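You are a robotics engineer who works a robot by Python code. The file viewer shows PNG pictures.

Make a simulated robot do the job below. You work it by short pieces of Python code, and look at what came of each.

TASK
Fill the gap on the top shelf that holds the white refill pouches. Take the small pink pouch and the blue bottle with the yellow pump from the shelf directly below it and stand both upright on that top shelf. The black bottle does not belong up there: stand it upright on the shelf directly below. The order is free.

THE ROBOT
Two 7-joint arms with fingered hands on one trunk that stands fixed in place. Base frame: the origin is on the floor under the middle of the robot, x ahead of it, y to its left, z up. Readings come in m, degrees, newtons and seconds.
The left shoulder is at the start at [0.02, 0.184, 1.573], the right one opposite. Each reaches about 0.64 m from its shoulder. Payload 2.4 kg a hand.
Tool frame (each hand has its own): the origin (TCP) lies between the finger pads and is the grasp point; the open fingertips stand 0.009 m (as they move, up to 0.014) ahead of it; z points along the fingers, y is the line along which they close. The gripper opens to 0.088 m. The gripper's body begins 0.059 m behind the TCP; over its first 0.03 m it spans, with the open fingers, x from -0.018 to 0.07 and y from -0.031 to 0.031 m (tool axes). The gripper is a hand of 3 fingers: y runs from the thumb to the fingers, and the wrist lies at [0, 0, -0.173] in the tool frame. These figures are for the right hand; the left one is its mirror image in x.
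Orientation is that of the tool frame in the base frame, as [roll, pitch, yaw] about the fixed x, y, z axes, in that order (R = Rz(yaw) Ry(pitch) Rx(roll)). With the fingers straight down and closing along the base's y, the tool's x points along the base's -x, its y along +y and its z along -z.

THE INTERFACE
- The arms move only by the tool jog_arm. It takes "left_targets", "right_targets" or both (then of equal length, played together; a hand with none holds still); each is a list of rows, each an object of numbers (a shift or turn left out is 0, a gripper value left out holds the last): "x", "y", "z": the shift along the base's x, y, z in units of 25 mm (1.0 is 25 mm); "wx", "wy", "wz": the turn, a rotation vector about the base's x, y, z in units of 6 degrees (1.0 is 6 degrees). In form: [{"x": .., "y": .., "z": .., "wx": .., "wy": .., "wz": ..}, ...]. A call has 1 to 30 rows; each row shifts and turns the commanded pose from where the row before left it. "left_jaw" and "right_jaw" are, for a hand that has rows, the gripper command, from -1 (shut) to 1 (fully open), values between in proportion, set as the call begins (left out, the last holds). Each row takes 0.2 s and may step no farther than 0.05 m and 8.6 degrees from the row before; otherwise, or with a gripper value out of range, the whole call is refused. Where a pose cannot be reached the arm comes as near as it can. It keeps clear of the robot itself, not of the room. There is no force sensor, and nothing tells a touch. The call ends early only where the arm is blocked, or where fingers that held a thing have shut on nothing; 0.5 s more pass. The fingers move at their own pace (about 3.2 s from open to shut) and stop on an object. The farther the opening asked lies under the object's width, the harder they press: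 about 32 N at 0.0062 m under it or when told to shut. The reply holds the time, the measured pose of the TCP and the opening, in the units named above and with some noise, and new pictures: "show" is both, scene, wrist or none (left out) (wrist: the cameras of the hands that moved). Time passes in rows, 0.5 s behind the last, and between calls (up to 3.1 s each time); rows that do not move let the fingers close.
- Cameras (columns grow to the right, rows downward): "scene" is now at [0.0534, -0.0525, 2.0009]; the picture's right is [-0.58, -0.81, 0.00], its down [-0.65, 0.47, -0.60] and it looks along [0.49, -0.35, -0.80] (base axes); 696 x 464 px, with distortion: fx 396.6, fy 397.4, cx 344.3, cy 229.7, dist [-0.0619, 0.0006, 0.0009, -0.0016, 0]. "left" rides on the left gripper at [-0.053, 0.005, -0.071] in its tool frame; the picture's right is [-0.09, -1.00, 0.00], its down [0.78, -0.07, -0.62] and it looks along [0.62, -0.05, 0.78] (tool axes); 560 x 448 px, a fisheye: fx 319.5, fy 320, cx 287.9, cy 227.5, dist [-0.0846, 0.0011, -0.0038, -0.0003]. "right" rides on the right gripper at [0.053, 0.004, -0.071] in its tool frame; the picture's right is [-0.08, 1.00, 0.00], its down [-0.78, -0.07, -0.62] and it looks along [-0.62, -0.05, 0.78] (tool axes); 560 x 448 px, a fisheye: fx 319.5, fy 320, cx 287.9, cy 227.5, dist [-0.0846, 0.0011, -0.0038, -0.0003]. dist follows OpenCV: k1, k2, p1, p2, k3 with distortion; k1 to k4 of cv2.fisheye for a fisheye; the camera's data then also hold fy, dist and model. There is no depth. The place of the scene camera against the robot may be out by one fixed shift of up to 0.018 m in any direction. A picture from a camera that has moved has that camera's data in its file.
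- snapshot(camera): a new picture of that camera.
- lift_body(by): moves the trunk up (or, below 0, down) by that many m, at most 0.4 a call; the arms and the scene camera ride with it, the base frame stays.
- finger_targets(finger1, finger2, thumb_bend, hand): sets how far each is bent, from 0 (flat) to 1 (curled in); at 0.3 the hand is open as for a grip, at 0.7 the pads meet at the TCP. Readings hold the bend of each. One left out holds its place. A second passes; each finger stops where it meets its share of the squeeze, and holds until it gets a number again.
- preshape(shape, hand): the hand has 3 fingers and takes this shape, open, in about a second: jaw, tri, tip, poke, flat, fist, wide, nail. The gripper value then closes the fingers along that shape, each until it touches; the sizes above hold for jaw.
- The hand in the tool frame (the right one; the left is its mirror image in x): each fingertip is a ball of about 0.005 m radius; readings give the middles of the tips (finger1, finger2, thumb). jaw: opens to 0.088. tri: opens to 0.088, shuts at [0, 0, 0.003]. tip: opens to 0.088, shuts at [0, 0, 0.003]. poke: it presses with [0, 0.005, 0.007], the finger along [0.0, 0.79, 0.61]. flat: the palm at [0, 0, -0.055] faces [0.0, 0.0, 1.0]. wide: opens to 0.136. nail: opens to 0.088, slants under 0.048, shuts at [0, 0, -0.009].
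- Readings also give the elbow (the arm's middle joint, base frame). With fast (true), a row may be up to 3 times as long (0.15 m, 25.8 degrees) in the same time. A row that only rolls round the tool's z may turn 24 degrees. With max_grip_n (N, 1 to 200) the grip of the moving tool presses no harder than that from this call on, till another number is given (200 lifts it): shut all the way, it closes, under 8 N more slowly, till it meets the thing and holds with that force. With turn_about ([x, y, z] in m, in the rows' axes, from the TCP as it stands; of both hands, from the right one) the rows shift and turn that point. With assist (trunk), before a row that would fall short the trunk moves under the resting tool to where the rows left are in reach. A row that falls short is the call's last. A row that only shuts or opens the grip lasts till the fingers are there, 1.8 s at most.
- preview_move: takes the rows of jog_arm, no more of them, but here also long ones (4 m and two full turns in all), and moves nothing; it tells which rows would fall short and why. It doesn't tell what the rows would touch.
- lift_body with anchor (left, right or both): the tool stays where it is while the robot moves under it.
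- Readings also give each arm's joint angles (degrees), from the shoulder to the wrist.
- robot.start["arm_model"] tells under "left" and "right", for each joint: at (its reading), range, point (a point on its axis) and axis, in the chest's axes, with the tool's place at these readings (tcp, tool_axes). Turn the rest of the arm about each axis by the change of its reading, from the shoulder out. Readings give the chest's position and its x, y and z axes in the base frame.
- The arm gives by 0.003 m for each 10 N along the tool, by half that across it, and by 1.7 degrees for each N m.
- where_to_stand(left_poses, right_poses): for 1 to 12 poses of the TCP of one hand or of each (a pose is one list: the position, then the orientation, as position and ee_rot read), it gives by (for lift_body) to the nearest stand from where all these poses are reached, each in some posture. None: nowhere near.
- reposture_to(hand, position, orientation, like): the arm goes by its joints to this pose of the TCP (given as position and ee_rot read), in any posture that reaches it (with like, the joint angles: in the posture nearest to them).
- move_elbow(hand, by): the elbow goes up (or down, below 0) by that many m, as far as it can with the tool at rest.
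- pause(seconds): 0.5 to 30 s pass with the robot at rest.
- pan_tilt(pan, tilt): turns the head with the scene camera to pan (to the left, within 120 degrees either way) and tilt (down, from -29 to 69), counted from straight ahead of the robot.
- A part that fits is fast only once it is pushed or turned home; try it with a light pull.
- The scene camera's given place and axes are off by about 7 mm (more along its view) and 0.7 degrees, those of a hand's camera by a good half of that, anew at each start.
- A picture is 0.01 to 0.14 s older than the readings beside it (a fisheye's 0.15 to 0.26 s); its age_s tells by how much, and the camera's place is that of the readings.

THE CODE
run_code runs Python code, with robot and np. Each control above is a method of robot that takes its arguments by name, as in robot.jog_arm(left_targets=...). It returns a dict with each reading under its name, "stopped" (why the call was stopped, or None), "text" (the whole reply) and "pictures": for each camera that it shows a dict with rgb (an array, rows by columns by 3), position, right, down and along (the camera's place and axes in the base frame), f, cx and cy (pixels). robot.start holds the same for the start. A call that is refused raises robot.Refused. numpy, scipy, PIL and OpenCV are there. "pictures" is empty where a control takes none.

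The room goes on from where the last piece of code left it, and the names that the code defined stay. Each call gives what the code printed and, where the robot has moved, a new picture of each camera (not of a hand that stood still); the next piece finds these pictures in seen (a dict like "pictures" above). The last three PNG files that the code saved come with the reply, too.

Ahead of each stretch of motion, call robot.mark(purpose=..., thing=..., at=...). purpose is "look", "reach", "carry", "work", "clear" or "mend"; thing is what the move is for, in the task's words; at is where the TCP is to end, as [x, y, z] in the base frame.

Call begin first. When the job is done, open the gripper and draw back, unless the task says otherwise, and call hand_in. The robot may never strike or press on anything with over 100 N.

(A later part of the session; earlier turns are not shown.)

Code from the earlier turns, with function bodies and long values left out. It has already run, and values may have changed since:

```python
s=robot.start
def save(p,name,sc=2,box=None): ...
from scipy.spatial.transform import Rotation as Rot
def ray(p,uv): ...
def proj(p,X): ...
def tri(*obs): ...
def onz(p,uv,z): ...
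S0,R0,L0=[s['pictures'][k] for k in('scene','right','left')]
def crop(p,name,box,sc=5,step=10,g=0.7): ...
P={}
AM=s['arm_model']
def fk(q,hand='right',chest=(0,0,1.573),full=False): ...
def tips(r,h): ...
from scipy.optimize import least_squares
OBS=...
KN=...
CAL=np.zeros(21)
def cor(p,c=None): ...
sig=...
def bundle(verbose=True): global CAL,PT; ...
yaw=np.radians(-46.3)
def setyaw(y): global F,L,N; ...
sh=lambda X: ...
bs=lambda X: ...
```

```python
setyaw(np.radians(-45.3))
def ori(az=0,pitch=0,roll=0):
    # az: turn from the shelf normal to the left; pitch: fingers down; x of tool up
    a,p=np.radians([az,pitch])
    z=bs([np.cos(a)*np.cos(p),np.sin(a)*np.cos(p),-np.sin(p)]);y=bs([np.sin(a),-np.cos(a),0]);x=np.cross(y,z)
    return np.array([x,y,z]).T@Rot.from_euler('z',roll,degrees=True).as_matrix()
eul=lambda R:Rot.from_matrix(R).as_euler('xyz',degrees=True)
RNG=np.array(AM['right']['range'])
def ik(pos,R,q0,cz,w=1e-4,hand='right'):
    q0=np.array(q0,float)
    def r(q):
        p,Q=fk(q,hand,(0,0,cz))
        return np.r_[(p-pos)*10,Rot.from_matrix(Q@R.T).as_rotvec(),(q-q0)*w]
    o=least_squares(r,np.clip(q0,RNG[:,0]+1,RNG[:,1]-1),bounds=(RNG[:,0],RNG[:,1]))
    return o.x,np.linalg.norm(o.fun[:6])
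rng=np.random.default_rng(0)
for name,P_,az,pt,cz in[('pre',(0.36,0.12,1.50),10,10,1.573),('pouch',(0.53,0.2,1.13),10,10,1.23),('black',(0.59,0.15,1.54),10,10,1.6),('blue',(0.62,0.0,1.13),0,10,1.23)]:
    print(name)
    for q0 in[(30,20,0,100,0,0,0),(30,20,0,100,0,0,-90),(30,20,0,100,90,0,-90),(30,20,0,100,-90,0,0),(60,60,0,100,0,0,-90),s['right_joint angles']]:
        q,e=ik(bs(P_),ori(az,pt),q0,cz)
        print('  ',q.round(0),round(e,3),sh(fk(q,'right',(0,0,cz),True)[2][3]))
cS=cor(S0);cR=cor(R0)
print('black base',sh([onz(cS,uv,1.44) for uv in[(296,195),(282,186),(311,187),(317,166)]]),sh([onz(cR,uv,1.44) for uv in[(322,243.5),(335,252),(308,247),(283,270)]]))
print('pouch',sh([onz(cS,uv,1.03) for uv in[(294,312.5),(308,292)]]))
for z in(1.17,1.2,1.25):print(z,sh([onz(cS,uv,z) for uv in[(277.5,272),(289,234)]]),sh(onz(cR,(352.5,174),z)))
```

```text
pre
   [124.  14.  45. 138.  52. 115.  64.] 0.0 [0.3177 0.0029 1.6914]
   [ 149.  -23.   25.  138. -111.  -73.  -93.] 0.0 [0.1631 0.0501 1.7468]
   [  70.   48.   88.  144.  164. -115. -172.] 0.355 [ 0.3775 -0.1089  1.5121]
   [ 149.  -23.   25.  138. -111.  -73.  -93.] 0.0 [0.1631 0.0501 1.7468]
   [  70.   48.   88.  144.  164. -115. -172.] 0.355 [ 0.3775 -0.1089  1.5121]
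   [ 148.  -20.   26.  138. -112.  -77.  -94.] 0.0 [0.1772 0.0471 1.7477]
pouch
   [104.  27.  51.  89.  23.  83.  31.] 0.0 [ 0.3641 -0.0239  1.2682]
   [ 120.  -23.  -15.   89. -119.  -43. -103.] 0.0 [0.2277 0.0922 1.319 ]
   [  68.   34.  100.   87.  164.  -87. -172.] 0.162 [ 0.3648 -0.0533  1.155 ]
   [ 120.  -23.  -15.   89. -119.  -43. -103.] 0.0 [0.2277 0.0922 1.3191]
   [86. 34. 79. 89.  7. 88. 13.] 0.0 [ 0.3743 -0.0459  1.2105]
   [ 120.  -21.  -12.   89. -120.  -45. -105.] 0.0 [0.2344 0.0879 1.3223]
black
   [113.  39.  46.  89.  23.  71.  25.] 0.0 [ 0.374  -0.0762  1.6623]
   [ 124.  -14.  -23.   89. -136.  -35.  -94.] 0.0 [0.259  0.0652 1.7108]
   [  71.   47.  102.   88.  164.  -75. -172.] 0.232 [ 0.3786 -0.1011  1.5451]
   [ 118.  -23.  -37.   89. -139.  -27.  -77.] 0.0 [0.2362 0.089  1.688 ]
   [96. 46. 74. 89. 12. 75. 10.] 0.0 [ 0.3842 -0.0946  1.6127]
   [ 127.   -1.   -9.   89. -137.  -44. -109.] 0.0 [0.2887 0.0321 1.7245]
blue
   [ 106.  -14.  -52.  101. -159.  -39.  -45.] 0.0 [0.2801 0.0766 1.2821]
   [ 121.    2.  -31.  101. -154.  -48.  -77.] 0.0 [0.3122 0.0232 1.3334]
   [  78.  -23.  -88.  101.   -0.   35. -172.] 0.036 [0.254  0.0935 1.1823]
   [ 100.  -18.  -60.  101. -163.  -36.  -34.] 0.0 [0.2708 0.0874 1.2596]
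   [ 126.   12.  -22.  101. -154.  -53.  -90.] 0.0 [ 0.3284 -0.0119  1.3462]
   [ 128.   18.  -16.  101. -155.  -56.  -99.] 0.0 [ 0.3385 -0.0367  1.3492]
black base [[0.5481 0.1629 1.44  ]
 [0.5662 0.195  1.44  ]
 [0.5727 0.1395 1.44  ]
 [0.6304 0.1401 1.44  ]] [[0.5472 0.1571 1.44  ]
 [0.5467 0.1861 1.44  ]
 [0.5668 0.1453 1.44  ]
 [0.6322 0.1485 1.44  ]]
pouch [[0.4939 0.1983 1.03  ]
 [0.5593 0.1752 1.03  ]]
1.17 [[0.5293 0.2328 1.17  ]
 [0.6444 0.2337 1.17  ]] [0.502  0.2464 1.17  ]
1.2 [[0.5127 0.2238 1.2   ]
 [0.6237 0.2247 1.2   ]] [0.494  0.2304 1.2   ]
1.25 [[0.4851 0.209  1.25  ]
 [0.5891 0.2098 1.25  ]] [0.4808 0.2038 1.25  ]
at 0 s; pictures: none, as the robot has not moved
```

```python
cur=dict(s)
def pose(r=None,h='right'):
    r=cur if r is None else r
    return np.array(r[h+'_position'],float),Rot.from_euler('xyz',r[h+'_ee_rot'],degrees=True).as_matrix()
def mkrows(poses,p0,R0_):
    rows=[]
    for p,R in poses:
        d=(p-p0)/0.025;w=np.degrees(Rot.from_matrix(R@R0_.T).as_rotvec())/6
        rows.append(dict(zip(('x','y','z','wx','wy','wz'),map(float,np.r_[d,w]))));p0,R0_=p,R
    return rows
r=robot.preview_move(right_targets=mkrows([(bs((0.38,0.12,1.50)),ori(25,10))],*pose()))
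print(r)
for nm,ps in[('low',[((0.53,0.2,1.13),0,10),((0.62,0.0,1.13),0,10),((0.38,0.2,1.15),10,10)]),('top',[((0.59,0.16,1.54),0,10),((0.58,0.28,1.54),10,10),((0.58,0.0,1.54),0,10),((0.38,0.2,1.56),10,10)])]:
    print(nm,robot.where_to_stand(right_poses=[list(map(float,np.r_[bs(p),eul(ori(a,b))])) for p,a,b in ps]))
# analytic sweep of the elbow circle
SH=np.array([0.0197,-0.1842,0.0002])
def ik_sw(pos,R,cz,sw,q0):
    # sw: 0 elbow down, 90 elbow out to the right
    S=SH+[0,0,cz];W=pos-0.173*R[:,2];u=W-S;d=np.linalg.norm(u);u/=d
    dn=np.array([0,0,-1.])+u*u[2];dn/=np.linalg.norm(dn);rt=np.cross(u,[0,0,1.]);rt/=np.linalg.norm(rt)
    a=(0.2407**2-0.2225**2+d*d)/(2*d);h=np.sqrt(max(0.2407**2-a*a,0))
    E=S+a*u+h*(np.cos(np.radians(sw))*dn+np.sin(np.radians(sw))*rt)
    def r(q):
        p,Q,pts=fk(q,'right',(0,0,cz),True)
        return np.r_[(p-pos)*10,Rot.from_matrix(Q@R.T).as_rotvec(),(pts[3]-E)*1]
    o=least_squares(r,np.array(q0,float));return o.x,E
for name,P_,az,pt,cz in[('pre',(0.40,0.2,1.15),10,10,1.23),('pouch',(0.53,0.2,1.13),0,10,1.23),('black',(0.59,0.16,1.54),0,10,1.61),('blue',(0.62,0.0,1.13),0,10,1.23),('bluepre',(0.42,0.05,1.15),15,10,1.23)]:
    print(name);q=(60,30,100,90,-10,80,0)
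    for sw in(60,40,20,0):
        q,E=ik_sw(bs(P_),ori(az,pt),cz,sw,q);print('  ',sw,q.round(0),E-[0,0,cz],sh(E))
```

```text
{'stopped': None, 'text': 'right hand would fall short: row 1 (row 1: joint 1, 2 at its end (1 is at the shoulder); short by 0.254 m and 138.0 degrees; the last pose is in reach with the trunk moved by -0.15 m; with assist the robot looks for a place from which the rows are in reach)\nright fingertips at the last pose, as now bent (base frame): [[0.34, -0.233, 1.507], [0.338, -0.232, 1.491], [0.372, -0.139, 1.499]]', 'right hand would fall short': 'row 1 (row 1: joint 1, 2 at its end (1 is at the shoulder); short by 0.254 m and 138.0 degrees; the last pose is in reach with the trunk moved by -0.15 m; with assist the robot looks for a place from which the rows are in reach)', 'right fingertips at the last pose, as now bent (base frame)': [[0.34, -0.233, 1.507], [0.338, -0.232, 1.491], [0.372, -0.139, 1.499]], 'pictures': {}}
low {'stopped': None, 'text': 'by: -0.3', 'by': -0.3, 'pictures': {}}
top {'stopped': None, 'text': 'by: None', 'by': None, 'pictures': {}}
pre
   60 [ 58.  21. 114. 111. -23. 116. -17.] [ 0.2218 -0.249  -0.1134] [ 0.333  -0.0175  1.1166]
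   40 [ 44.  13. 130. 111. -40. 107. -33.] [ 0.1968 -0.2181 -0.1592] [ 0.2935 -0.0135  1.0708]
   20 [ 33.   1. 144. 111. -53.  95. -45.] [ 0.168  -0.1739 -0.1891] [ 0.2417 -0.0029  1.0409]
   0 [ 25. -12. 155. 111. -63.  81. -54.] [ 0.1386 -0.1218 -0.1995] [0.1841 0.0129 1.0305]
pouch
   60 [ 61.  23. 120.  79. -20.  93. -10.] [ 0.2265 -0.2572 -0.0989] [ 0.3422 -0.0199  1.1311]
   40 [ 51.  15. 139.  79. -35.  87. -22.] [ 0.2154 -0.2306 -0.132 ] [ 0.3155 -0.0091  1.098 ]
   20 [ 45.   5. 156.  79. -49.  78. -32.] [ 0.2047 -0.194  -0.1535] [0.2818 0.009  1.0765]
   0 [ 41.  -7. 172.  79. -62.  67. -40.] [ 0.1955 -0.1518 -0.161 ] [0.2454 0.0322 1.069 ]
black
   60 [ 63.  32. 126.  78. -15.  84. -16.] [ 0.2182 -0.2922 -0.0826] [ 0.3612 -0.0504  1.5274]
   40 [ 54.  23. 146.  78. -29.  79. -28.] [ 0.215  -0.2646 -0.1153] [ 0.3393 -0.0333  1.4947]
   20 [ 49.  12. 164.  78. -41.  71. -39.] [ 0.2129 -0.2273 -0.1367] [ 0.3113 -0.0086  1.4733]
   0 [ 47.   0. 180.  78. -52.  62. -49.] [ 0.2123 -0.185  -0.1442] [0.2808 0.0208 1.4658]
blue
   60 [ 27.  56. 160. 101. -12.  71. -20.] [ 0.1061 -0.3765 -0.116 ] [ 0.3422 -0.1894  1.114 ]
   40 [ 22.  41. 177. 101. -18.  66. -37.] [ 0.1128 -0.3401 -0.1577] [ 0.3211 -0.159   1.0723]
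   20 [ 23.  26. 190. 101. -23.  61. -53.] [ 0.1276 -0.2938 -0.185 ] [ 0.2986 -0.116   1.045 ]
   0 [ 28.  12. 202. 101. -25.  54. -71.] [ 0.1485 -0.243  -0.1944] [ 0.2772 -0.0654  1.0356]
bluepre
   60 [ 24.  53. 144. 150. -20. 106. -23.] [ 0.1017 -0.3662 -0.1343] [ 0.3318 -0.1853  1.0957]
   40 [ 11.  36. 160. 150. -27.  98. -42.] [ 0.0831 -0.3192 -0.1887] [ 0.2853 -0.1654  1.0413]
   20 [  6.  18. 170. 150. -32.  88. -59.] [ 0.0696 -0.2553 -0.2243] [ 0.2305 -0.1301  1.0057]
   0 [  4.  -0. 178. 150. -33.  78. -76.] [ 0.0628 -0.1824 -0.2366] [ 0.1739 -0.0836  0.9934]
at 0 s; pictures: scene
```

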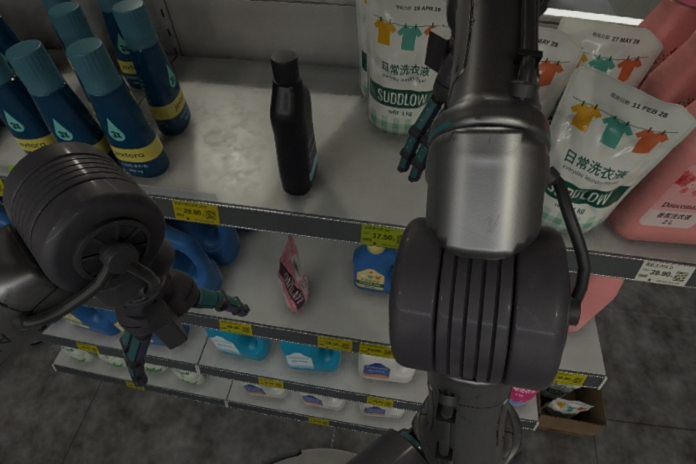

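```python
for dz in(-0.08,0.0,0.06):
  print('TCP over chest',dz)
  for name,P_,az,pt in[('pre',(0.40,0.2),20,10),('pouch',(0.53,0.2),0,10),('black',(0.59,0.16),0,10),('left',(0.58,0.28),15,10),('blue',(0.62,0.0),0,10),('bluepre',(0.45,0.04),15,10),('bluetr',(0.40,0.1),30,10)]:
    q=(60,30,100,90,-10,80,0);o=''
    for sw in(65,45,25):
        q,E=ik_sw(bs(P_+(1.2+dz,)),ori(az,pt),1.2,sw,q);o+=str(q.round(0).astype(int))
    print('  ',name.ljust(8),o)
def segd(P,a,b):
    P=np.atleast_2d(P);t=np.clip((P-a)@(b-a)/((b-a)@(b-a)),0,1);return np.linalg.norm(P-a-t[:,None]*(b-a),axis=1)
def armpts(q,cz):
    p,R,pts=fk(q,'right',(0,0,cz),True)
    E,W=pts[3],pts[5]
    A=[(E+(W-E)*t,0.048) for t in np.linspace(0,1,5)]+[(p+R@np.array(v),r) for v,r in[((0,0,-0.12),.04),((0,0,-0.075),.035),((0.053,0,-0.071),.025),((0,.05,0),.015),((0,-.05,0),.015)]]
    return np.array([a for a,_ in A]),np.array([r for _,r in A]),p,R
q0=np.array(s['right_joint angles'])
def evalpath(qs,cz=1.573,show=False):
    out=[];P=[]
    for q in qs:
        A,r,p,R=armpts(q,cz);P.append(p);a=sh(A)
        head=(segd(A,np.array([0,0,cz+.3]),np.array([0,0,cz+.42]))-r-0.10).min()
        left=(segd(A,np.array([.2245,-.025,cz+.12]),np.array([.2245,-.025,cz+.27]))-r-0.06).min()
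        shelf=(np.maximum(0.48-a[:,0],a[:,2]-1.75)-r).min()
        out.append((head,left,shelf))
        if show:print(q.round(0),sh(p),sh(R[:,2]).round(2),np.round(out[-1],3))
    P=np.array(P)
    return np.min(out,0),segd(P,P[0],P[-1]).max(),np.linalg.norm(np.diff(P,axis=0),axis=1).sum(),P[:,2].min()-min(P[0,2],P[-1,2])
res=[]
for l_ in(0.05,0.15,0.25):
  for az in(25,45,65):
    for dz in(-0.1,0,0.1,0.2):
      for sw in(50,90,120):
        q,E=ik_sw(bs((0.39,l_,1.573+dz)),ori(az,10),1.573,sw,(90,30,70,110,0,70,0))
        if (q<RNG[:,0]).any() or (q>RNG[:,1]).any():continue
        e=evalpath(np.linspace(q0,q,15));res.append((e[1],l_,az,dz,sw,q.round(0),e))
res.sort(key=lambda x:x[0])
for x in res[:8]:print(x)
```

```text
TCP over chest -0.08
   pre      [ 59  29 111 119 -16 109 -14][ 44  21 129 119 -30 102 -31][ 32   9 143 119 -41  92 -46]
   pouch    [ 66  25 116  81 -15  96 -10][ 56  18 135  81 -30  90 -22][ 48   8 153  81 -45  82 -33]
   black    [ 65  33 120  77 -13  84 -11][ 55  25 141  77 -26  79 -24][ 48  15 160  77 -39  72 -35]
   left     [ 75  12 115  44 -12  59 -10][ 69   8 134  44 -26  57 -19][ 65   2 153  44 -40  53 -27]
   blue     [ 33  60 154 102  -7  73 -18][ 26  46 173 102 -14  70 -35][ 25  31 186 102 -19  66 -52]
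   bluepre  [ 19  60 153 146 -14  97 -19][  9  42 168 146 -19  92 -38][  6  24 177 146 -23  85 -56]
   bluetr   [ 33  55 134 148 -13  96 -20][ 17  40 153 148 -18  91 -39][  9  22 165 148 -21  84 -57]
TCP over chest 0.0
   pre      [ 71  27 118 120  -6 115 -23][ 57  17 135 120 -23 111 -42][ 46   4 148 120 -36 102 -58]
   pouch    [ 77  25 118  82  -9  99 -19][ 66  17 137  82 -25  96 -32][ 59   6 155  82 -40  88 -43]
   black    [ 76  34 120  78  -5  88 -20][ 66  26 142  78 -20  85 -33][ 60  15 160  78 -33  79 -45]
   left     [ 84  13 116  46  -3  63 -21][ 78   8 136  46 -17  62 -29][ 74   2 155  46 -32  59 -38]
   blue     [ 52  65 146 103   5  79 -26][ 41  51 168 103  -4  80 -43][ 40  36 183 103 -12  77 -59]
   bluepre  [ 46  62 150 147   8 108 -24][ 34  45 167 147  -3 109 -45][ 31  27 177 147 -13 106 -66]
   bluetr   [ 57  54 137 150   9 108 -24][ 42  38 155 150  -1 109 -45][ 35  20 166 150 -10 107 -66]
TCP over chest 0.06
   pre      [ 81  24 123 116   1 118 -29][ 68  13 139 116 -18 115 -48][ 58   0 152 116 -34 107 -65]
   pouch    [ 86  23 119  77  -4 100 -25][ 76  15 139  77 -22  97 -38][ 70   5 156  77 -38  91 -49]
   black    [ 86  32 120  74   0  89 -26][ 76  24 141  74 -15  87 -39][ 70  14 159  74 -30  82 -50]
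   left     [ 94   9 117  38   3  62 -28][ 89   6 136  38 -13  62 -35][ 85   0 155  38 -28  60 -42]
   blue     [ 73  66 134  99  13  82 -31][ 58  53 161  99   3  85 -47][ 54  39 177  99  -8  84 -63]
   bluepre  [ 69  62 143 142  22 113 -27][ 55  46 163 142   8 118 -48][ 51  28 174 142  -8 118 -70]
   bluetr   [ 75  52 138 144  25 113 -26][ 61  36 155 144  11 119 -47][ 54  19 166 144  -4 120 -69]
(np.float64(0.09457245035227257), 0.25, 65, 0.2, 120, array([152.,  35.,  57.,  92.,  82.,  32., -34.]), (array([ 0.0549,  0.0417, -0.0083]), np.float64(0.09457245035227257), np.float64(0.42980283582202106), np.float64(-0.055607486388292715)))
(np.float64(0.10308302672872244), 0.15, 65, 0.1, 90, array([141.,  71.,  69., 130.,  57.,  45., -27.]), (array([ 0.0549,  0.0883, -0.0283]), np.float64(0.10308302672872244), np.float64(0.4903251167883124), np.float64(-0.09371852975408923)))
(np.float64(0.10315772661458308), 0.15, 45, 0.1, 120, array([163.,  49.,  45., 133.,  48.,  60.,   8.]), (array([ 0.0549,  0.0385, -0.0151]), np.float64(0.10315772661458308), np.float64(0.422125156433055), np.float64(-0.060628557774506264)))
(np.float64(0.10576845837763896), 0.25, 25, 0.1, 120, array([130.,  21.,  72., 101.,  47.,  91.,   8.]), (array([ 0.0549, -0.0382, -0.0358]), np.float64(0.10576845837763896), np.float64(0.5453443026095806), np.float64(-0.05141507308355742)))
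(np.float64(0.10750025839410575), 0.25, 25, 0, 120, array([119.,  20.,  65., 110.,  35.,  95.,  23.]), (array([ 0.0549,  0.0035, -0.0422]), np.float64(0.10750025839410575), np.float64(0.5602944631583701), np.float64(-0.03847244299091268)))
(np.float64(0.10792324802143799), 0.25, 25, -0.1, 90, array([ 81.,  24.,  84., 107.,   1., 103.,  10.]), (array([ 0.0549,  0.07  , -0.0486]), np.float64(0.10792324802143799), np.float64(0.7324939817900225), np.float64(-0.07017364412798544)))
(np.float64(0.10956682659738448), 0.25, 25, 0.2, 120, array([138.,  16.,  78.,  81.,  56.,  86., -11.]), (array([ 0.0549, -0.0382, -0.0318]), np.float64(0.10956682659738448), np.float64(0.5550195154759491), np.float64(-0.053084093258390475)))
(np.float64(0.1096771885152135), 0.15, 25, 0, 120, array([130.,  38.,  57., 138.,  34., 101.,  29.]), (array([ 0.0549,  0.0176, -0.0338]), np.float64(0.1096771885152135), np.float64(0.5401169930670732), np.float64(-0.0697773726506723)))
at 0 s; pictures: none, as the robot has not moved
```

```python
res=[]
for n_ in(0.33,0.37):
 for l_ in(0.14,0.2):
  for az in(25,35,45):
   for pt in (10,25):
    for dz in(-0.1,-0.04):
      for sw in(60,80):
        q,E=ik_sw(bs((n_,l_,1.573+dz)),ori(az,pt),1.573,sw,(70,30,100,120,0,80,0))
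        if (q<RNG[:,0]+2).any() or (q>RNG[:,1]-2).any():continue
        e=evalpath(np.linspace(q0,q,15));res.append((round(float(e[0].min()),3),n_,l_,az,pt,dz,sw,q.round(0),e[0],np.round(e[1:],3)))
res.sort(key=lambda x:-x[0])
for x in res[:24]:print(x)
evalpath(np.linspace(q0,res[0][7],15),show=True)
```

```text
(-0.014, 0.37, 0.2, 45, 25, -0.04, 60, array([ 63.,  36., 130., 132.,  20., 100., -29.]), array([ 0.0549,  0.0151, -0.014 ]), array([ 0.227,  0.927, -0.137]))
(-0.016, 0.33, 0.2, 45, 25, -0.04, 60, array([ 64.,  30., 126., 136.,  17., 111., -26.]), array([ 0.0549, -0.0002, -0.0164]), array([ 0.217,  0.945, -0.151]))
(-0.016, 0.33, 0.2, 45, 25, -0.04, 80, array([ 84.,  38., 106., 136.,  29., 103.,  -7.]), array([ 0.0549,  0.0026, -0.0162]), array([ 0.156,  0.776, -0.122]))
(-0.017, 0.33, 0.2, 45, 10, -0.04, 60, array([ 56.,  32., 120., 140.,  -6., 102., -27.]), array([ 0.0549,  0.0401, -0.0172]), array([ 0.242,  1.021, -0.193]))
(-0.018, 0.33, 0.2, 45, 25, -0.1, 60, array([ 53.,  33., 119., 137.,   5., 102., -23.]), array([ 0.0549,  0.054 , -0.0175]), array([ 0.206,  0.956, -0.138]))
(-0.018, 0.37, 0.2, 45, 10, -0.04, 60, array([ 53.,  39., 127., 136.,  -2.,  91., -28.]), array([ 0.0549,  0.0503, -0.0175]), array([ 0.255,  1.005, -0.179]))
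(-0.02, 0.37, 0.2, 35, 25, -0.04, 60, array([ 65.,  30., 126., 128.,  13., 111., -25.]), array([ 0.0549,  0.004 , -0.0201]), array([ 0.227,  0.941, -0.138]))
(-0.02, 0.37, 0.2, 45, 25, -0.1, 60, array([ 51.,  39., 126., 132.,   9.,  92., -27.]), array([ 0.0549,  0.0667, -0.0195]), array([ 0.224,  0.949, -0.123]))
(-0.021, 0.37, 0.2, 35, 10, -0.04, 60, array([ 57.,  32., 122., 132.,  -9., 103., -26.]), array([ 0.0549,  0.0385, -0.0209]), array([ 0.252,  1.019, -0.18 ]))
(-0.021, 0.37, 0.2, 35, 25, -0.1, 60, array([ 55.,  33., 121., 129.,   3., 104., -21.]), array([ 0.0549,  0.0561, -0.0208]), array([ 0.219,  0.953, -0.124]))
(-0.021, 0.37, 0.2, 45, 25, -0.04, 80, array([ 83.,  45., 107., 132.,  29.,  92., -12.]), array([ 0.0549,  0.0235, -0.0212]), array([ 0.157,  0.751, -0.112]))
(-0.022, 0.37, 0.2, 35, 10, -0.1, 60, array([ 48.,  34., 116., 129., -19.,  96., -19.]), array([ 0.0549,  0.0704, -0.0224]), array([ 0.239,  1.019, -0.159]))
(-0.023, 0.33, 0.2, 45, 10, -0.1, 60, array([ 46.,  35., 113., 137., -19.,  93., -21.]), array([ 0.0549,  0.0715, -0.0234]), array([ 0.228,  1.021, -0.173]))
(-0.023, 0.33, 0.2, 45, 10, -0.04, 80, array([ 77.,  38., 100., 140.,   3., 102.,  -7.]), array([ 0.0549,  0.0401, -0.0233]), array([ 0.179,  0.847, -0.164]))
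(-0.024, 0.33, 0.2, 45, 25, -0.1, 80, array([ 74.,  39.,  98., 137.,  14.,  99.,  -4.]), array([ 0.0549,  0.054 , -0.0235]), array([ 0.14 ,  0.787, -0.113]))
(-0.024, 0.37, 0.2, 35, 25, -0.04, 80, array([ 84.,  38., 105., 129.,  26., 105.,  -7.]), array([ 0.0549,  0.0056, -0.0235]), array([ 0.16 ,  0.762, -0.109]))
(-0.024, 0.37, 0.2, 45, 10, -0.1, 60, array([ 42.,  40., 122., 133., -14.,  82., -23.]), array([ 0.0549,  0.0745, -0.0245]), array([ 0.249,  1.018, -0.159]))
(-0.026, 0.37, 0.14, 25, 10, -0.1, 60, array([ 43.,  38., 116., 140., -26., 110., -19.]), array([ 0.0549,  0.0736, -0.0258]), array([ 0.263,  1.058, -0.173]))
(-0.026, 0.37, 0.2, 45, 10, -0.04, 80, array([ 75.,  46., 103., 136.,   5.,  90.,  -9.]), array([ 0.0549,  0.054 , -0.0261]), array([ 0.185,  0.826, -0.156]))
(-0.027, 0.37, 0.2, 35, 25, -0.1, 80, array([ 75.,  39.,  99., 129.,  15., 101.,  -3.]), array([ 0.0549,  0.0561, -0.0272]), array([ 0.145,  0.773, -0.098]))
(-0.028, 0.37, 0.2, 45, 25, -0.1, 80, array([ 73.,  46., 101., 132.,  16.,  88.,  -9.]), array([ 0.0549,  0.069 , -0.0279]), array([ 0.148,  0.772, -0.102]))
(-0.03, 0.33, 0.2, 35, 25, -0.1, 80, array([ 76.,  31.,  96., 132.,  14., 111.,   2.]), array([ 0.0549,  0.0445, -0.03  ]), array([ 0.139,  0.789, -0.106]))
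(-0.03, 0.33, 0.2, 45, 10, -0.1, 80, array([ 68.,  39.,  91., 137., -11.,  98.,  -2.]), array([ 0.0549,  0.0811, -0.0302]), array([ 0.162,  0.856, -0.15 ]))
(-0.03, 0.37, 0.2, 35, 10, -0.04, 80, array([ 77.,  38., 100., 132.,   2., 104.,  -6.]), array([ 0.0549,  0.0385, -0.0299]), array([ 0.182,  0.833, -0.149]))
[ 170.   -7.  -52.   66.   14. -113. -136.] [ 0.373  -0.0616  1.743 ] [ 0. -0. -1.] [0.055 0.101 0.056]
[ 162.   -4.  -39.   70.   14.  -98. -128.] [ 0.4205 -0.0034  1.6766] [-0. -0. -1.] [0.081 0.086 0.007]
[ 154.   -1.  -26.   75.   15.  -83. -120.] [0.4401 0.0582 1.6014] [-0.02  0.04 -1.  ] [ 0.11   0.077 -0.014]
[ 147.    2.  -13.   80.   15.  -67. -113.] [0.4313 0.1182 1.5272] [-0.07  0.13 -0.99] [ 0.138  0.073 -0.012]
[ 139.    5.    0.   84.   16.  -52. -105.] [0.3988 0.1729 1.4638] [-0.14  0.25 -0.96] [0.167 0.075 0.008]
[132.   8.  13.  89.  16. -37. -98.] [0.3506 0.2204 1.419 ] [-0.22  0.38 -0.9 ] [0.194 0.072 0.043]
[124.  11.  26.  94.  16. -22. -90.] [0.2974 0.2599 1.3967] [-0.28  0.51 -0.81] [0.221 0.073 0.085]
[116.  14.  39.  99.  17.  -6. -82.] [0.2496 0.2913 1.3968] [-0.31  0.65 -0.69] [0.246 0.074 0.101]
[109.  17.  52. 104.  17.   9. -75.] [0.2162 0.3143 1.415 ] [-0.29  0.77 -0.57] [0.27  0.074 0.09 ]
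[101.  21.  65. 108.  18.  24. -67.] [0.2028 0.328  1.4447] [-0.21  0.87 -0.45] [0.287 0.068 0.081]
[ 93.  24.  78. 113.  18.  39. -59.] [0.2108 0.3309 1.478 ] [-0.08  0.93 -0.35] [0.284 0.056 0.074]
[ 86.  27.  91. 118.  19.  54. -52.] [0.2379 0.321  1.5078] [ 0.1   0.95 -0.3 ] [0.267 0.034 0.069]
[ 78.  30. 104. 122.  19.  70. -44.] [0.2784 0.2966 1.5291] [ 0.29  0.91 -0.29] [0.249 0.017 0.066]
[ 71.  33. 117. 127.  20.  85. -37.] [0.3245 0.2567 1.5394] [ 0.48  0.81 -0.33] [0.237 0.012 0.064]
[ 63.  36. 130. 132.  20. 100. -29.] [0.3678 0.2018 1.5394] [ 0.64  0.66 -0.4 ] [0.231 0.021 0.062]
at 0 s; pictures: none, as the robot has not moved
```

```python
from scipy.interpolate import CubicSpline, PchipInterpolator
from scipy.spatial.transform import Slerp, RotationSpline
cz=1.573
qe,E=ik_sw(bs((0.37,0.2,cz-0.08)),ori(25,10),cz,68,(70,30,100,120,0,80,0));print(qe)
K=16
def cost(v):
    qs=np.vstack([q0,v.reshape(-1,7),qe]);r=[np.diff(qs,axis=0).ravel()*0.003,np.diff(qs,2,axis=0).ravel()*0.01];P=[];Rs=[]
    for q in qs:
        A,rr,p,R=armpts(q,cz);P.append(p);Rs.append(R);a=sh(A)
        left=(segd(A,np.array([.2245,-.025,cz+.12]),np.array([.2245,-.025,cz+.27]))-rr-0.06)
        torso=(segd(A,np.array([0,0,cz-.35]),np.array([0,0,cz+.0]))-rr-0.14)
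        r+= [np.minimum(left-0.03,0)*10,np.minimum(torso-0.02,0)*10,np.minimum(0.44-a[:,0]-rr,0)*10,np.minimum(q-RNG[:,0]-2,0)*.05,np.maximum(q-RNG[:,1]+2,0)*.05]
    r.append(np.diff(P,axis=0).ravel()*4)
    r.append(np.concatenate([Rot.from_matrix(b@a.T).as_rotvec() for a,b in zip(Rs,Rs[1:])])*0.5)
    return np.concatenate(r)
o=least_squares(cost,np.linspace(q0,qe,K)[1:-1].ravel(),max_nfev=25)
QS=np.vstack([q0,o.x.reshape(-1,7),qe]);print(evalpath(QS,show=True))
cs=CubicSpline(np.linspace(0,1,K),QS)
poses=[fk(q,'right',(0,0,cz)) for q in cs(np.linspace(0,1,30))[1:]]
rows=mkrows(poses,*pose())
print([round(6*np.linalg.norm([r['wx'],r['wy'],r['wz']]),1) for r in rows])
print(robot.preview_move(right_targets=rows)['text'])
```

```text
[ 61.6479  29.1631 106.1781 125.276  -14.7391 111.994  -12.2079]
[ 170.   -7.  -52.   66.   14. -113. -136.] [ 0.373  -0.0616  1.743 ] [ 0. -0. -1.] [0.055 0.101 0.056]
[ 168.   -9.  -48.   72.   19. -108. -122.] [ 0.3781 -0.0287  1.7164] [-0.03  0.06 -1.  ] [0.052 0.09  0.058]
[ 168.  -10.  -44.   78.   24. -101. -109.] [0.3807 0.0031 1.6911] [-0.05  0.14 -0.99] [0.049 0.084 0.054]
[168. -10. -38.  85.  29. -93. -96.] [0.3828 0.0347 1.6659] [-0.05  0.23 -0.97] [0.047 0.079 0.04 ]
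[168.  -9. -31.  90.  32. -82. -84.] [0.3852 0.066  1.6406] [-0.04  0.32 -0.95] [0.05  0.076 0.039]
[168.  -5. -24.  96.  35. -70. -73.] [0.3883 0.0958 1.615 ] [-0.03  0.42 -0.91] [0.061 0.082 0.039]
[168.   2. -15. 102.  36. -55. -63.] [0.3918 0.1221 1.5915] [-0.01  0.53 -0.85] [0.084 0.09  0.039]
[168.  12.  -6. 108.  35. -37. -54.] [0.3938 0.1442 1.5728] [ 0.04  0.65 -0.76] [0.119 0.092 0.045]
[167.  24.   3. 115.  32. -17. -45.] [0.3928 0.163  1.5586] [ 0.12  0.74 -0.66] [0.161 0.094 0.043]
[161.  34.  13. 122.  29.   4. -37.] [0.3904 0.1792 1.546 ] [ 0.22  0.8  -0.56] [0.204 0.097 0.04 ]
[151.  43.  26. 128.  25.  26. -29.] [0.3873 0.1912 1.5352] [ 0.34  0.82 -0.46] [0.24  0.088 0.04 ]
[136.  48.  40. 132.  20.  47. -22.] [0.3856 0.1981 1.5261] [ 0.46  0.81 -0.36] [0.261 0.078 0.04 ]
[118.  49.  56. 133.  14.  67. -16.] [0.3838 0.2021 1.5176] [ 0.58  0.77 -0.27] [0.274 0.074 0.043]
[ 98.  46.  72. 133.   7.  84. -12.] [0.3811 0.2049 1.5094] [ 0.69  0.69 -0.19] [0.281 0.074 0.048]
[ 79.  39.  89. 130.  -3.  99. -11.] [0.3765 0.2058 1.5016] [ 0.8   0.58 -0.14] [0.285 0.073 0.055]
[ 62.  29. 106. 125. -15. 112. -12.] [0.37  0.2   1.493] [ 0.89  0.42 -0.17] [0.282 0.067 0.074]
(array([0.0474, 0.0671, 0.0387]), np.float64(0.031179077353847885), np.float64(0.3801946717272646), np.float64(0.0))
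[np.float64(5.3), np.float64(5.4), np.float64(5.5), np.float64(5.6), np.float64(5.7), np.float64(5.7), np.float64(5.8), np.float64(5.8), np.float64(6.0), np.float64(6.3), np.float64(6.6), np.float64(6.9), np.float64(7.2), np.float64(7.2), np.float64(7.2), np.float64(7.2), np.float64(7.2), np.float64(7.1), np.float64(7.1), np.float64(7.0), np.float64(7.0), np.float64(6.9), np.float64(6.9), np.float64(7.0), np.float64(7.2), np.float64(7.6), np.float64(8.1), np.float64(9.0), np.float64(10.0)]
right hand would fall short: row 23, 24, 25, 26, 27, 28, 29 (row 23: joint 2, 5 at its end (1 is at the shoulder); short by 0.004 m and 5.0 degrees; another posture of the arm reaches the last pose; with assist the robot looks for a place from which the rows are in reach)
right fingertips at the last pose, as now bent (base frame): [[0.39, -0.169, 1.5], [0.387, -0.168, 1.484], [0.422, -0.076, 1.492]]
at 0 s; pictures: scene
```

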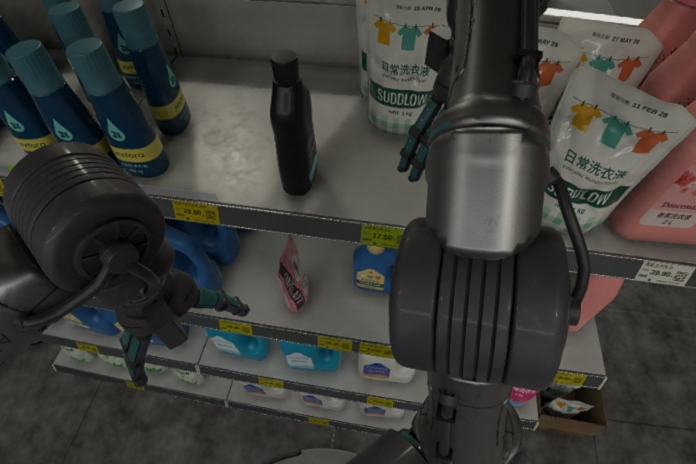

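```python
def jac(q,cz):
    p,R=fk(q,'right',(0,0,cz));J=np.zeros((6,7))
    for i in range(7):
        d=np.zeros(7);d[i]=1e-3;p2,R2=fk(q+d,'right',(0,0,cz))
        J[:3,i]=(p2-p)/1e-3;J[3:,i]=Rot.from_matrix(R2@R.T).as_rotvec()/1e-3
    return p,R,J
def sim(poses,q,cz):
    q=np.array(q,float);out=[]
    for P_,R_ in poses:
        for it in range(6):
            p,R,J=jac(q,cz);e=np.r_[P_-p,Rot.from_matrix(R_@R.T).as_rotvec()]
            dq=np.linalg.pinv(J)@e;lim=(q+dq<RNG[:,0])|(q+dq>RNG[:,1])
            if lim.any(): J[:,lim]=0;dq=np.linalg.pinv(J)@e
            dq*=min(1,8/np.abs(dq).max());q=np.clip(q+dq,RNG[:,0],RNG[:,1])
        out.append(q.copy())
    return np.array(out)
print(sim(poses,q0,cz)[::2].round(0))
def path(keys,step=0.03,rstep=7.5,p0=None,ease=True):
    # keys: list of (pos, R); smooth curve through them, sampled within the row limits
    keys=[pose() if p0 is None else p0]+list(keys)
    P=np.array([k[0] for k in keys]);Rs=Rot.from_matrix([k[1] for k in keys])
    d=np.maximum(np.linalg.norm(np.diff(P,axis=0),axis=1)/step,np.degrees((Rs[1:]*Rs[:-1].inv()).magnitude())/rstep)
    t=np.r_[0,np.cumsum(np.maximum(d,1e-3))]
    fp=PchipInterpolator(t,sh(P));fr=Slerp(t,Rs)
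    n=max(1,int(np.ceil(t[-1]*1.05)))
    w=np.ones(n)
    if ease: w=np.r_[0.5,w[1:],0.6,0.3] if n>1 else np.array([.6,.4])
    u=np.clip(np.cumsum(w)/w.sum()*t[-1],0,t[-1])
    return [(bs(fp(x)),fr(x).as_matrix()) for x in u]
end=(bs((0.37,0.2,cz-0.08)),ori(30,10))
cands={}
for azm in(50,65,80):
  for pm in(10,30):
    for lm in (0.2,0.26):
      ks=[(bs((0.38,0.10,1.58)),Rot.from_euler('z',90,degrees=True).as_matrix()@pose()[1])]
      ks=[fk(QS[4],'right',(0,0,cz)),fk(QS[7],'right',(0,0,cz)),(bs((0.37,lm,1.54)),ori(azm,pm+10,0)),end]
      ps=path(ks,rstep=12,ease=False)
      t=robot.preview_move(right_targets=mkrows(ps,*pose()))['text'].split('\n')[0]
      print(azm,pm,lm,len(ps),sim(ps,q0,cz)[-1].round(0),t[:170])
for q in QS[::2]:print(sh(fk(q)[1].T).round(2).ravel())
```

```text
[[ 168.   -9.  -52.   69.   18. -111. -130.]
 [ 165.  -12.  -52.   76.   26. -106. -119.]
 [ 162.  -16.  -51.   82.   35. -101. -109.]
 [ 159.  -19.  -50.   88.   44.  -95.  -99.]
 [ 157.  -22.  -48.   94.   54.  -89.  -91.]
 [ 154.  -23.  -46.  100.   65.  -82.  -85.]
 [ 153.  -23.  -41.  106.   76.  -75.  -81.]
 [ 154.  -23.  -35.  114.   89.  -67.  -80.]
 [ 155.  -23.  -28.  121.  106.  -60.  -82.]
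 [ 155.  -23.  -20.  127.  127.  -55.  -87.]
 [ 154.  -23.  -12.  131.  150.  -54.  -93.]
 [ 153.  -23.  -12.  133.  161.  -57.  -90.]
 [ 154.  -23.  -20.  135.  161.  -60.  -78.]
 [ 157.  -23.  -27.  137.  161.  -58.  -65.]
 [ 159.  -23.  -32.  137.  161.  -49.  -49.]]
50 10 0.2 20 [158. -23. -30. 135. 161. -51. -49.] right hand would fall short: row 18, 19, 20 (row 18: joint 2, 5 at its end (1 is at the shoulder); short by 0.006 m and 8.0 degrees; another posture of the arm reaches th
50 10 0.26 21 [153. -23. -28. 128. 164. -47. -48.] right hand would fall short: row 17, 18, 19, 20, 21 (row 17: the arm would meet the other arm; short by 0.004 m and 5.0 degrees; another posture of the arm reaches the la
50 30 0.2 21 [160. -23. -31. 129. 155. -44. -44.] right hand would fall short: row 19, 20, 21 (row 19: the arm would meet the other arm; short by 0.009 m and 9.0 degrees; another posture of the arm reaches the last pose;
50 30 0.26 21 [154. -22. -30. 121. 158. -40. -43.] right hand would fall short: row 18, 19, 20, 21 (row 18: the arm would meet the other arm; short by 0.004 m and 8.0 degrees; another posture of the arm reaches the last p
65 10 0.2 21 [161. -23. -31. 135. 155. -48. -46.] right hand would fall short: row 19, 20, 21 (row 19: joint 2, 5 at its end (1 is at the shoulder); short by 0.008 m and 7.0 degrees; another posture of the arm reaches th
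65 10 0.26 21 [155. -23. -29. 130. 163. -48. -49.] right hand would fall short: row 19, 20, 21 (row 19: joint 5 at its end (1 is at the shoulder); short by 0.017 m and 12.0 degrees; another posture of the arm reaches the 
65 30 0.2 21 [166. -23. -30. 126. 147. -36. -38.] right hand would fall short: row 19, 20, 21 (row 19: joint 2, 5 at its end (1 is at the shoulder); short by 0.007 m and 6.0 degrees; another posture of the arm reaches th
65 30 0.26 21 [159. -23. -30. 122. 152. -37. -39.] right hand would fall short: row 18, 19, 20, 21 (row 18: the arm would meet the other arm; short by 0.006 m and 7.0 degrees; another posture of the arm reaches the last p
80 10 0.2 21 [159. -22. -31. 136. 158. -51. -49.] right hand would fall short: row 19, 20, 21 (row 19: joint 2, 5 at its end (1 is at the shoulder); short by 0.008 m and 8.0 degrees; another posture of the arm reaches th
80 10 0.26 21 [155. -23. -28. 132. 164. -50. -50.] right hand would fall short: row 19, 20, 21 (row 19: joint 5 at its end (1 is at the shoulder); short by 0.017 m and 13.0 degrees; another posture of the arm reaches the 
80 30 0.2 21 [162. -23. -31. 131. 153. -44. -43.] right hand would fall short: row 19, 20, 21 (row 19: joint 2, 5 at its end (1 is at the shoulder); short by 0.007 m and 7.0 degrees; another posture of the arm reaches th
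80 30 0.26 21 [156. -23. -29. 129. 161. -46. -47.] right hand would fall short: row 18, 19, 20, 21 (row 18: the arm would meet the other arm; short by 0.007 m and 7.0 degrees; another posture of the arm reaches the last p
[-0.7  -0.71 -0.   -0.71  0.7  -0.    0.   -0.   -1.  ]
[-0.9  -0.44 -0.02 -0.44  0.89  0.15 -0.05  0.14 -0.99]
[-0.99 -0.11  0.01 -0.1   0.94  0.32 -0.04  0.32 -0.95]
[-0.97  0.22  0.14  0.26  0.82  0.51 -0.01  0.53 -0.85]
[-0.81  0.46  0.37  0.58  0.49  0.65  0.12  0.74 -0.66]
[-0.56  0.57  0.61  0.76  0.05  0.65  0.34  0.82 -0.46]
[-0.29  0.51  0.81  0.76 -0.39  0.51  0.58  0.77 -0.27]
[-0.02  0.27  0.96  0.6  -0.77  0.22  0.8   0.58 -0.14]
at 0 s; pictures: scene
```

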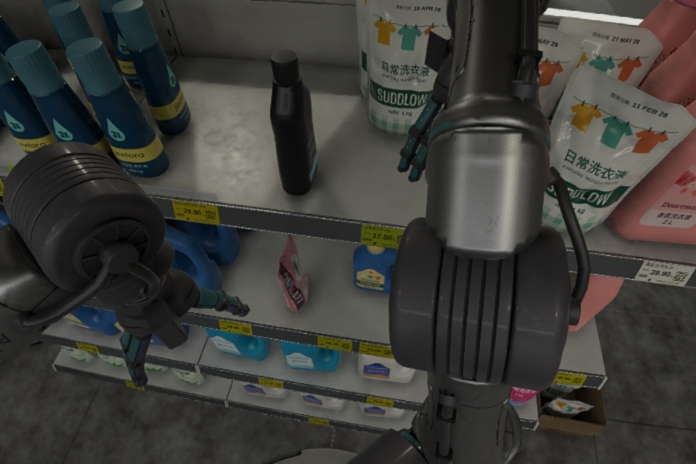

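```python
def cost1(q1):
    qs=np.linspace(q0,q1,16);r=[(q1-qe)*0.002];P=[]
    for q in qs:
        A,rr,p,R=armpts(q,cz);P.append(p);a=sh(A)
        left=(segd(A,np.array([.2245,-.025,cz+.12]),np.array([.2245,-.025,cz+.27]))-rr-0.06)
        torso=(segd(A,np.array([0,0,cz-.35]),np.array([0,0,cz+.0]))-rr-0.14)
        r+= [np.minimum(left-0.03,0)*20,np.minimum(torso-0.02,0)*20,np.minimum(0.465-a[:,0]-rr,0)*20]
    P=np.array(P)
    r.append(np.minimum(P[:,2]-min(P[0,2],P[-1,2])+0.035,0)*20)
    r.append(np.maximum(segd(P,P[0],P[-1])-0.16,0)*20)
    r.append((P[-1]-end[0])*1.0);r.append(Rot.from_matrix(R@end[1].T).as_rotvec()*0.15)
    return np.concatenate(r)
for st in(qe,QS[12],QS[10]):
    o=least_squares(cost1,np.clip(st,RNG[:,0]+4,RNG[:,1]-4),bounds=(RNG[:,0]+3,RNG[:,1]-3),max_nfev=60)
    print(o.cost,o.x.round(0),sh(fk(o.x)[0]),sh(fk(o.x)[1].T).round(2).ravel())
    q1=o.x
print(evalpath(np.linspace(q0,q1,16),show=True))
```

```text
0.0981925066069394 [ 74.  10. 126.  61.  58.  24. -34.] [0.3762 0.4194 1.5707] [ 0.82 -0.02  0.57  0.56 -0.11 -0.82  0.08  0.99 -0.08]
0.06528724781385743 [158.  12.  24. 141.  40.  35.  35.] [0.3164 0.1647 1.4835] [ 0.2   0.67  0.72  0.87 -0.46  0.18  0.44  0.59 -0.68]
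0.06528724780551125 [158.  12.  24. 141.  40.  35.  35.] [0.3164 0.1647 1.4835] [ 0.2   0.67  0.72  0.87 -0.46  0.18  0.44  0.59 -0.68]
[ 170.   -7.  -52.   66.   14. -113. -136.] [ 0.373  -0.0616  1.743 ] [ 0. -0. -1.] [0.055 0.101 0.056]
[ 169.   -6.  -47.   71.   15. -103. -124.] [ 0.398  -0.0409  1.7165] [ 0.04  0.05 -1.  ] [0.06  0.1   0.036]
[ 168.   -5.  -42.   76.   17.  -93. -113.] [ 0.4175 -0.0173  1.6895] [ 0.07  0.11 -0.99] [0.066 0.1   0.023]
[ 167.   -3.  -37.   81.   19.  -83. -101.] [0.4314 0.0081 1.6626] [ 0.1   0.17 -0.98] [0.071 0.099 0.015]
[166.  -2. -31.  86.  21. -74. -90.] [0.4398 0.0343 1.6365] [ 0.13  0.23 -0.96] [0.076 0.099 0.014]
[166.  -1. -26.  91.  22. -64. -79.] [0.443  0.0601 1.6115] [ 0.15  0.29 -0.94] [0.081 0.097 0.013]
[165.   0. -21.  96.  24. -54. -67.] [0.4414 0.0846 1.5881] [ 0.17  0.35 -0.92] [0.086 0.095 0.016]
[164.   2. -16. 101.  26. -44. -56.] [0.4355 0.107  1.5666] [ 0.19  0.4  -0.89] [0.091 0.092 0.015]
[163.   3. -11. 106.  28. -34. -45.] [0.426  0.1267 1.5472] [ 0.21  0.45 -0.87] [0.096 0.089 0.016]
[163.   4.  -6. 111.  29. -24. -33.] [0.4136 0.1432 1.5301] [ 0.24  0.48 -0.84] [0.1   0.081 0.021]
[162.   5.  -1. 116.  31. -15. -22.] [0.3989 0.156  1.5155] [ 0.27  0.51 -0.82] [0.105 0.073 0.029]
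[161.   7.   4. 121.  33.  -5. -10.] [0.3827 0.1651 1.5034] [ 0.3   0.54 -0.79] [0.109 0.06  0.04 ]
[160.   8.   9. 126.  34.   5.   1.] [0.3657 0.1704 1.4941] [ 0.33  0.56 -0.76] [0.113 0.048 0.054]
[159.   9.  14. 131.  36.  15.  12.] [0.3486 0.1719 1.4876] [ 0.36  0.57 -0.74] [0.117 0.039 0.07 ]
[159.  10.  19. 136.  38.  25.  24.] [0.3319 0.1699 1.484 ] [ 0.4   0.58 -0.71] [0.121 0.032 0.087]
[158.  12.  24. 141.  40.  35.  35.] [0.3164 0.1647 1.4835] [ 0.44  0.59 -0.68] [0.125 0.029 0.105]
(array([0.0549, 0.0294, 0.0133]), np.float64(0.10231841206592474), np.float64(0.4363250464663566), np.float64(0.0))
at 0 s; pictures: none, as the robot has not moved
```

```python
import time
AX=np.array(AM['right']['axis']);AX/=np.linalg.norm(AX,axis=1)[:,None];PP=np.array(AM['right']['point']);AT=np.array(AM['right']['at'])
KS=[np.array([[0,-a[2],a[1]],[a[2],0,-a[0]],[-a[1],a[0],0]]) for a in AX];K2=[k@k for k in KS];I3=np.eye(3)
TC=np.array(AM['right']['tcp']);TA=np.array(AM['right']['tool_axes']).T
def jacf(q,cz):
    R=I3;t=np.array([0,0,cz]);th=np.radians(q-AT);sn=np.sin(th);c=1-np.cos(th);A=np.empty((7,3));O=np.empty((7,3))
    for i in range(7):
        A[i]=R@AX[i];O[i]=R@PP[i]+t;R=R@(I3+sn[i]*KS[i]+c[i]*K2[i]);t=O[i]-R@PP[i]
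    p=R@TC+t;D=p-O
    J=np.array([A[:,1]*D[:,2]-A[:,2]*D[:,1],A[:,2]*D[:,0]-A[:,0]*D[:,2],A[:,0]*D[:,1]-A[:,1]*D[:,0],A[:,0],A[:,1],A[:,2]])
    return p,R@TA,J
def simf(poses,q,cz,W=np.ones(7),cen=0,its=3):
    q=np.array(q,float);out=[];er=[];mid=RNG.mean(1);hr=(RNG[:,1]-RNG[:,0])/2
    for P_,R_ in poses:
        for it in range(its):
            p,R,J=jacf(q,cz);M=R_@R.T;e=np.r_[P_-p,.5*(M[2,1]-M[1,2]),.5*(M[0,2]-M[2,0]),.5*(M[1,0]-M[0,1])]
            w=W.copy()
            for _ in range(2):
                z=-cen*((q-mid)/hr)**3*(w>0)
                dq=np.degrees(z+w*(J.T@np.linalg.solve((J*w)@J.T+1e-5*np.eye(6),e-J@z)));lim=(q+dq<RNG[:,0])|(q+dq>RNG[:,1])
                if not lim.any():break
                w[lim]=0
            dq*=min(1,10/max(np.abs(dq).max(),1e-9));q=np.clip(q+dq,RNG[:,0],RNG[:,1])
        out.append(q.copy());er.append(np.linalg.norm(e))
    return np.array(out),np.array(er)
HP=np.array([(0,0,-0.173),(0,0,-0.12),(0,0,-0.075),(0.053,0,-0.071),(0,.05,0),(0,-.05,0)]);HR=np.array([.05,.04,.035,.025,.015,.015])
base=[fk(q0+(q1-q0)*t) for t in(0.35,0.72)]
def mk(v):
    return [(base[i][0]+v[6*i:6*i+3]*0.03,Rot.from_rotvec(v[6*i+3:6*i+6]*0.25).as_matrix()@base[i][1]) for i in range(2)]+[end]
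def score(v):
    ps=path(mk(v),rstep=8.4,ease=False);c=len(ps)*0.08
    P=np.array([p for p,_ in ps]);c+=np.linalg.norm(np.diff(P,axis=0),axis=1).sum()*5
    A=np.concatenate([p+HP@R.T for p,R in ps]);rr=np.tile(HR,len(ps))
    c+=60*max(0,(sh(A)[:,0]+rr).max()-0.45)+60*max(0,0.03-(segd(A,np.array([.2245,-.025,cz+.12]),np.array([.2245,-.025,cz+.27]))-rr-0.06).min())
    for W,cen in[(np.ones(7),0),(np.ones(7),0.02)]:
        Q,er=simf(ps,q0,cz,W,cen)
        c+=np.linalg.norm(Q[-1]-qe)/100+er.max()*20+np.abs(np.diff(Q,axis=0)).max()/40
    return c
t0=time.time();mu=np.zeros(12);sd=np.ones(12);best=(1e9,None)
while time.time()-t0<45:
    V=mu+sd*rng.standard_normal((60,12));sc=np.array([score(v) for v in V]);i=np.argsort(sc)[:12]
    mu=V[i].mean(0);sd=0.6*sd+0.4*V[i].std(0)*1.1
    if sc[i[0]]<best[0]:best=(sc[i[0]],V[i[0]])
print(best,sd)
ps=path(mk(best[1]),rstep=8.4,ease=False);Q,er=simf(ps,q0,cz);print(len(ps));evalpath(Q,show=True)
print(robot.preview_move(right_targets=mkrows(ps,*pose())[:30])['text'])
```

```text
(np.float64(5.208801722343806), array([-0.5125,  2.1766, -0.4571, -1.8942,  0.4633,  0.8251,  0.3677,  1.0852, -0.381 , -0.944 , -2.405 ,  3.8744])) [0.2157 0.2605 0.4258 0.1231 0.1494 0.4556 0.1519 0.1677 0.1795 0.1127 0.1499 0.1309]
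33
[ 169.  -13.  -51.   74.   18. -105. -131.] [ 0.3768 -0.0371  1.7206] [ 0.05  0.01 -1.  ] [0.038 0.082 0.055]
[ 168.  -18.  -50.   82.   22.  -98. -126.] [ 0.3792 -0.0134  1.6992] [ 0.1   0.01 -1.  ] [0.025 0.063 0.055]
[ 166.  -23.  -49.   87.   26.  -91. -122.] [0.3813 0.0092 1.6786] [ 0.14  0.01 -0.99] [0.018 0.043 0.056]
[ 169.  -23.  -39.   92.   23.  -82. -111.] [0.3829 0.0307 1.6589] [ 0.19  0.01 -0.98] [0.01  0.039 0.057]
[ 170.  -23.  -31.   95.   21.  -75. -101.] [0.3842 0.0507 1.6403] [ 0.24  0.   -0.97] [0.007 0.031 0.059]
[170. -23. -25.  97.  19. -68. -92.] [0.3851 0.0693 1.6229] [ 0.28 -0.01 -0.96] [0.006 0.019 0.061]
[169. -23. -20.  99.  16. -62. -82.] [0.3856 0.0861 1.6068] [ 0.33 -0.02 -0.94] [0.008 0.007 0.064]
[168. -23. -15. 100.  12. -57. -72.] [0.3858 0.1012 1.592 ] [ 0.37 -0.03 -0.93] [ 0.01  -0.004  0.067]
[168. -19. -13. 102.  16. -52. -72.] [0.3853 0.1154 1.5775] [ 0.32  0.08 -0.94] [0.019 0.008 0.068]
[167. -14. -10. 104.  21. -46. -74.] [0.3838 0.1299 1.5624] [ 0.27  0.2  -0.94] [0.032 0.02  0.069]
[165.  -9.  -7. 107.  25. -39. -76.] [0.3818 0.144  1.5474] [ 0.21  0.32 -0.92] [0.05  0.035 0.071]
[164.  -2.  -4. 110.  29. -32. -79.] [0.3794 0.1574 1.5332] [ 0.16  0.43 -0.89] [0.075 0.052 0.075]
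[161.   6.   1. 112.  32. -24. -84.] [0.3768 0.1694 1.5202] [ 0.11  0.54 -0.83] [0.108 0.072 0.075]
[158.  16.   6. 114.  34. -17. -89.] [0.3744 0.1796 1.5092] [ 0.07  0.64 -0.77] [0.15  0.091 0.069]
[153.  28.  12. 116.  35. -10. -95.] [0.3724 0.1876 1.5008] [ 0.02  0.73 -0.68] [0.197 0.111 0.064]
[ 147.   40.   19.  117.   34.   -4. -101.] [0.3711 0.1927 1.4956] [-0.01  0.81 -0.59] [0.245 0.129 0.058]
[ 140.   50.   28.  118.   32.   -1. -104.] [0.3707 0.1945 1.4942] [-0.03  0.87 -0.49] [0.284 0.134 0.055]
[ 132.   57.   37.  121.   32.    6. -104.] [0.3706 0.1952 1.494 ] [ 0.    0.9  -0.43] [0.306 0.132 0.062]
[ 121.   63.   50.  123.   29.   13. -100.] [0.3705 0.1959 1.4939] [ 0.05  0.93 -0.38] [0.32  0.131 0.06 ]
[108.  67.  63. 126.  21.  19. -91.] [0.3704 0.1965 1.4937] [ 0.1   0.94 -0.32] [0.327 0.129 0.057]
[ 97.  68.  73. 128.  12.  25. -80.] [0.3704 0.197  1.4936] [ 0.16  0.95 -0.27] [0.329 0.126 0.056]
[ 89.  67.  80. 130.   4.  31. -70.] [0.3703 0.1975 1.4935] [ 0.22  0.95 -0.22] [0.329 0.124 0.056]
[ 84.  66.  84. 132.  -2.  38. -61.] [0.3702 0.198  1.4934] [ 0.29  0.94 -0.18] [0.326 0.122 0.055]
[ 79.  64.  87. 133.  -7.  46. -53.] [0.3702 0.1984 1.4933] [ 0.36  0.92 -0.15] [0.324 0.121 0.054]
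[ 76.  62.  89. 134. -10.  53. -46.] [0.3702 0.1987 1.4933] [ 0.42  0.9  -0.12] [0.32  0.119 0.053]
[ 73.  59.  90. 135. -12.  61. -40.] [0.3701 0.199  1.4932] [ 0.49  0.87 -0.1 ] [0.316 0.117 0.053]
[ 71.  56.  92. 135. -13.  69. -35.] [0.3701 0.1993 1.4931] [ 0.56  0.83 -0.08] [0.312 0.116 0.053]
[ 69.  52.  94. 135. -13.  76. -31.] [0.3701 0.1995 1.4931] [ 0.62  0.78 -0.08] [0.307 0.112 0.054]
[ 67.  48.  96. 134. -14.  83. -26.] [0.37   0.1997 1.4931] [ 0.68  0.73 -0.08] [0.302 0.104 0.056]
[ 66.  45.  98. 133. -13.  90. -22.] [0.37   0.1998 1.493 ] [ 0.73  0.67 -0.09] [0.297 0.096 0.059]
[ 65.  41. 100. 132. -13.  96. -18.] [0.37   0.1999 1.493 ] [ 0.78  0.62 -0.11] [0.292 0.088 0.063]
[ 63.  37. 102. 130. -13. 102. -15.] [0.37  0.2   1.493] [ 0.82  0.55 -0.14] [0.287 0.079 0.067]
[ 62.  33. 105. 128. -12. 107. -11.] [0.37  0.2   1.493] [ 0.85  0.49 -0.17] [0.282 0.07  0.07 ]
every row is in reach
right fingertips at the last pose, as now bent (base frame): [[0.406, -0.166, 1.515], [0.404, -0.171, 1.499], [0.406, -0.074, 1.477]]
at 0 s; pictures: scene
```

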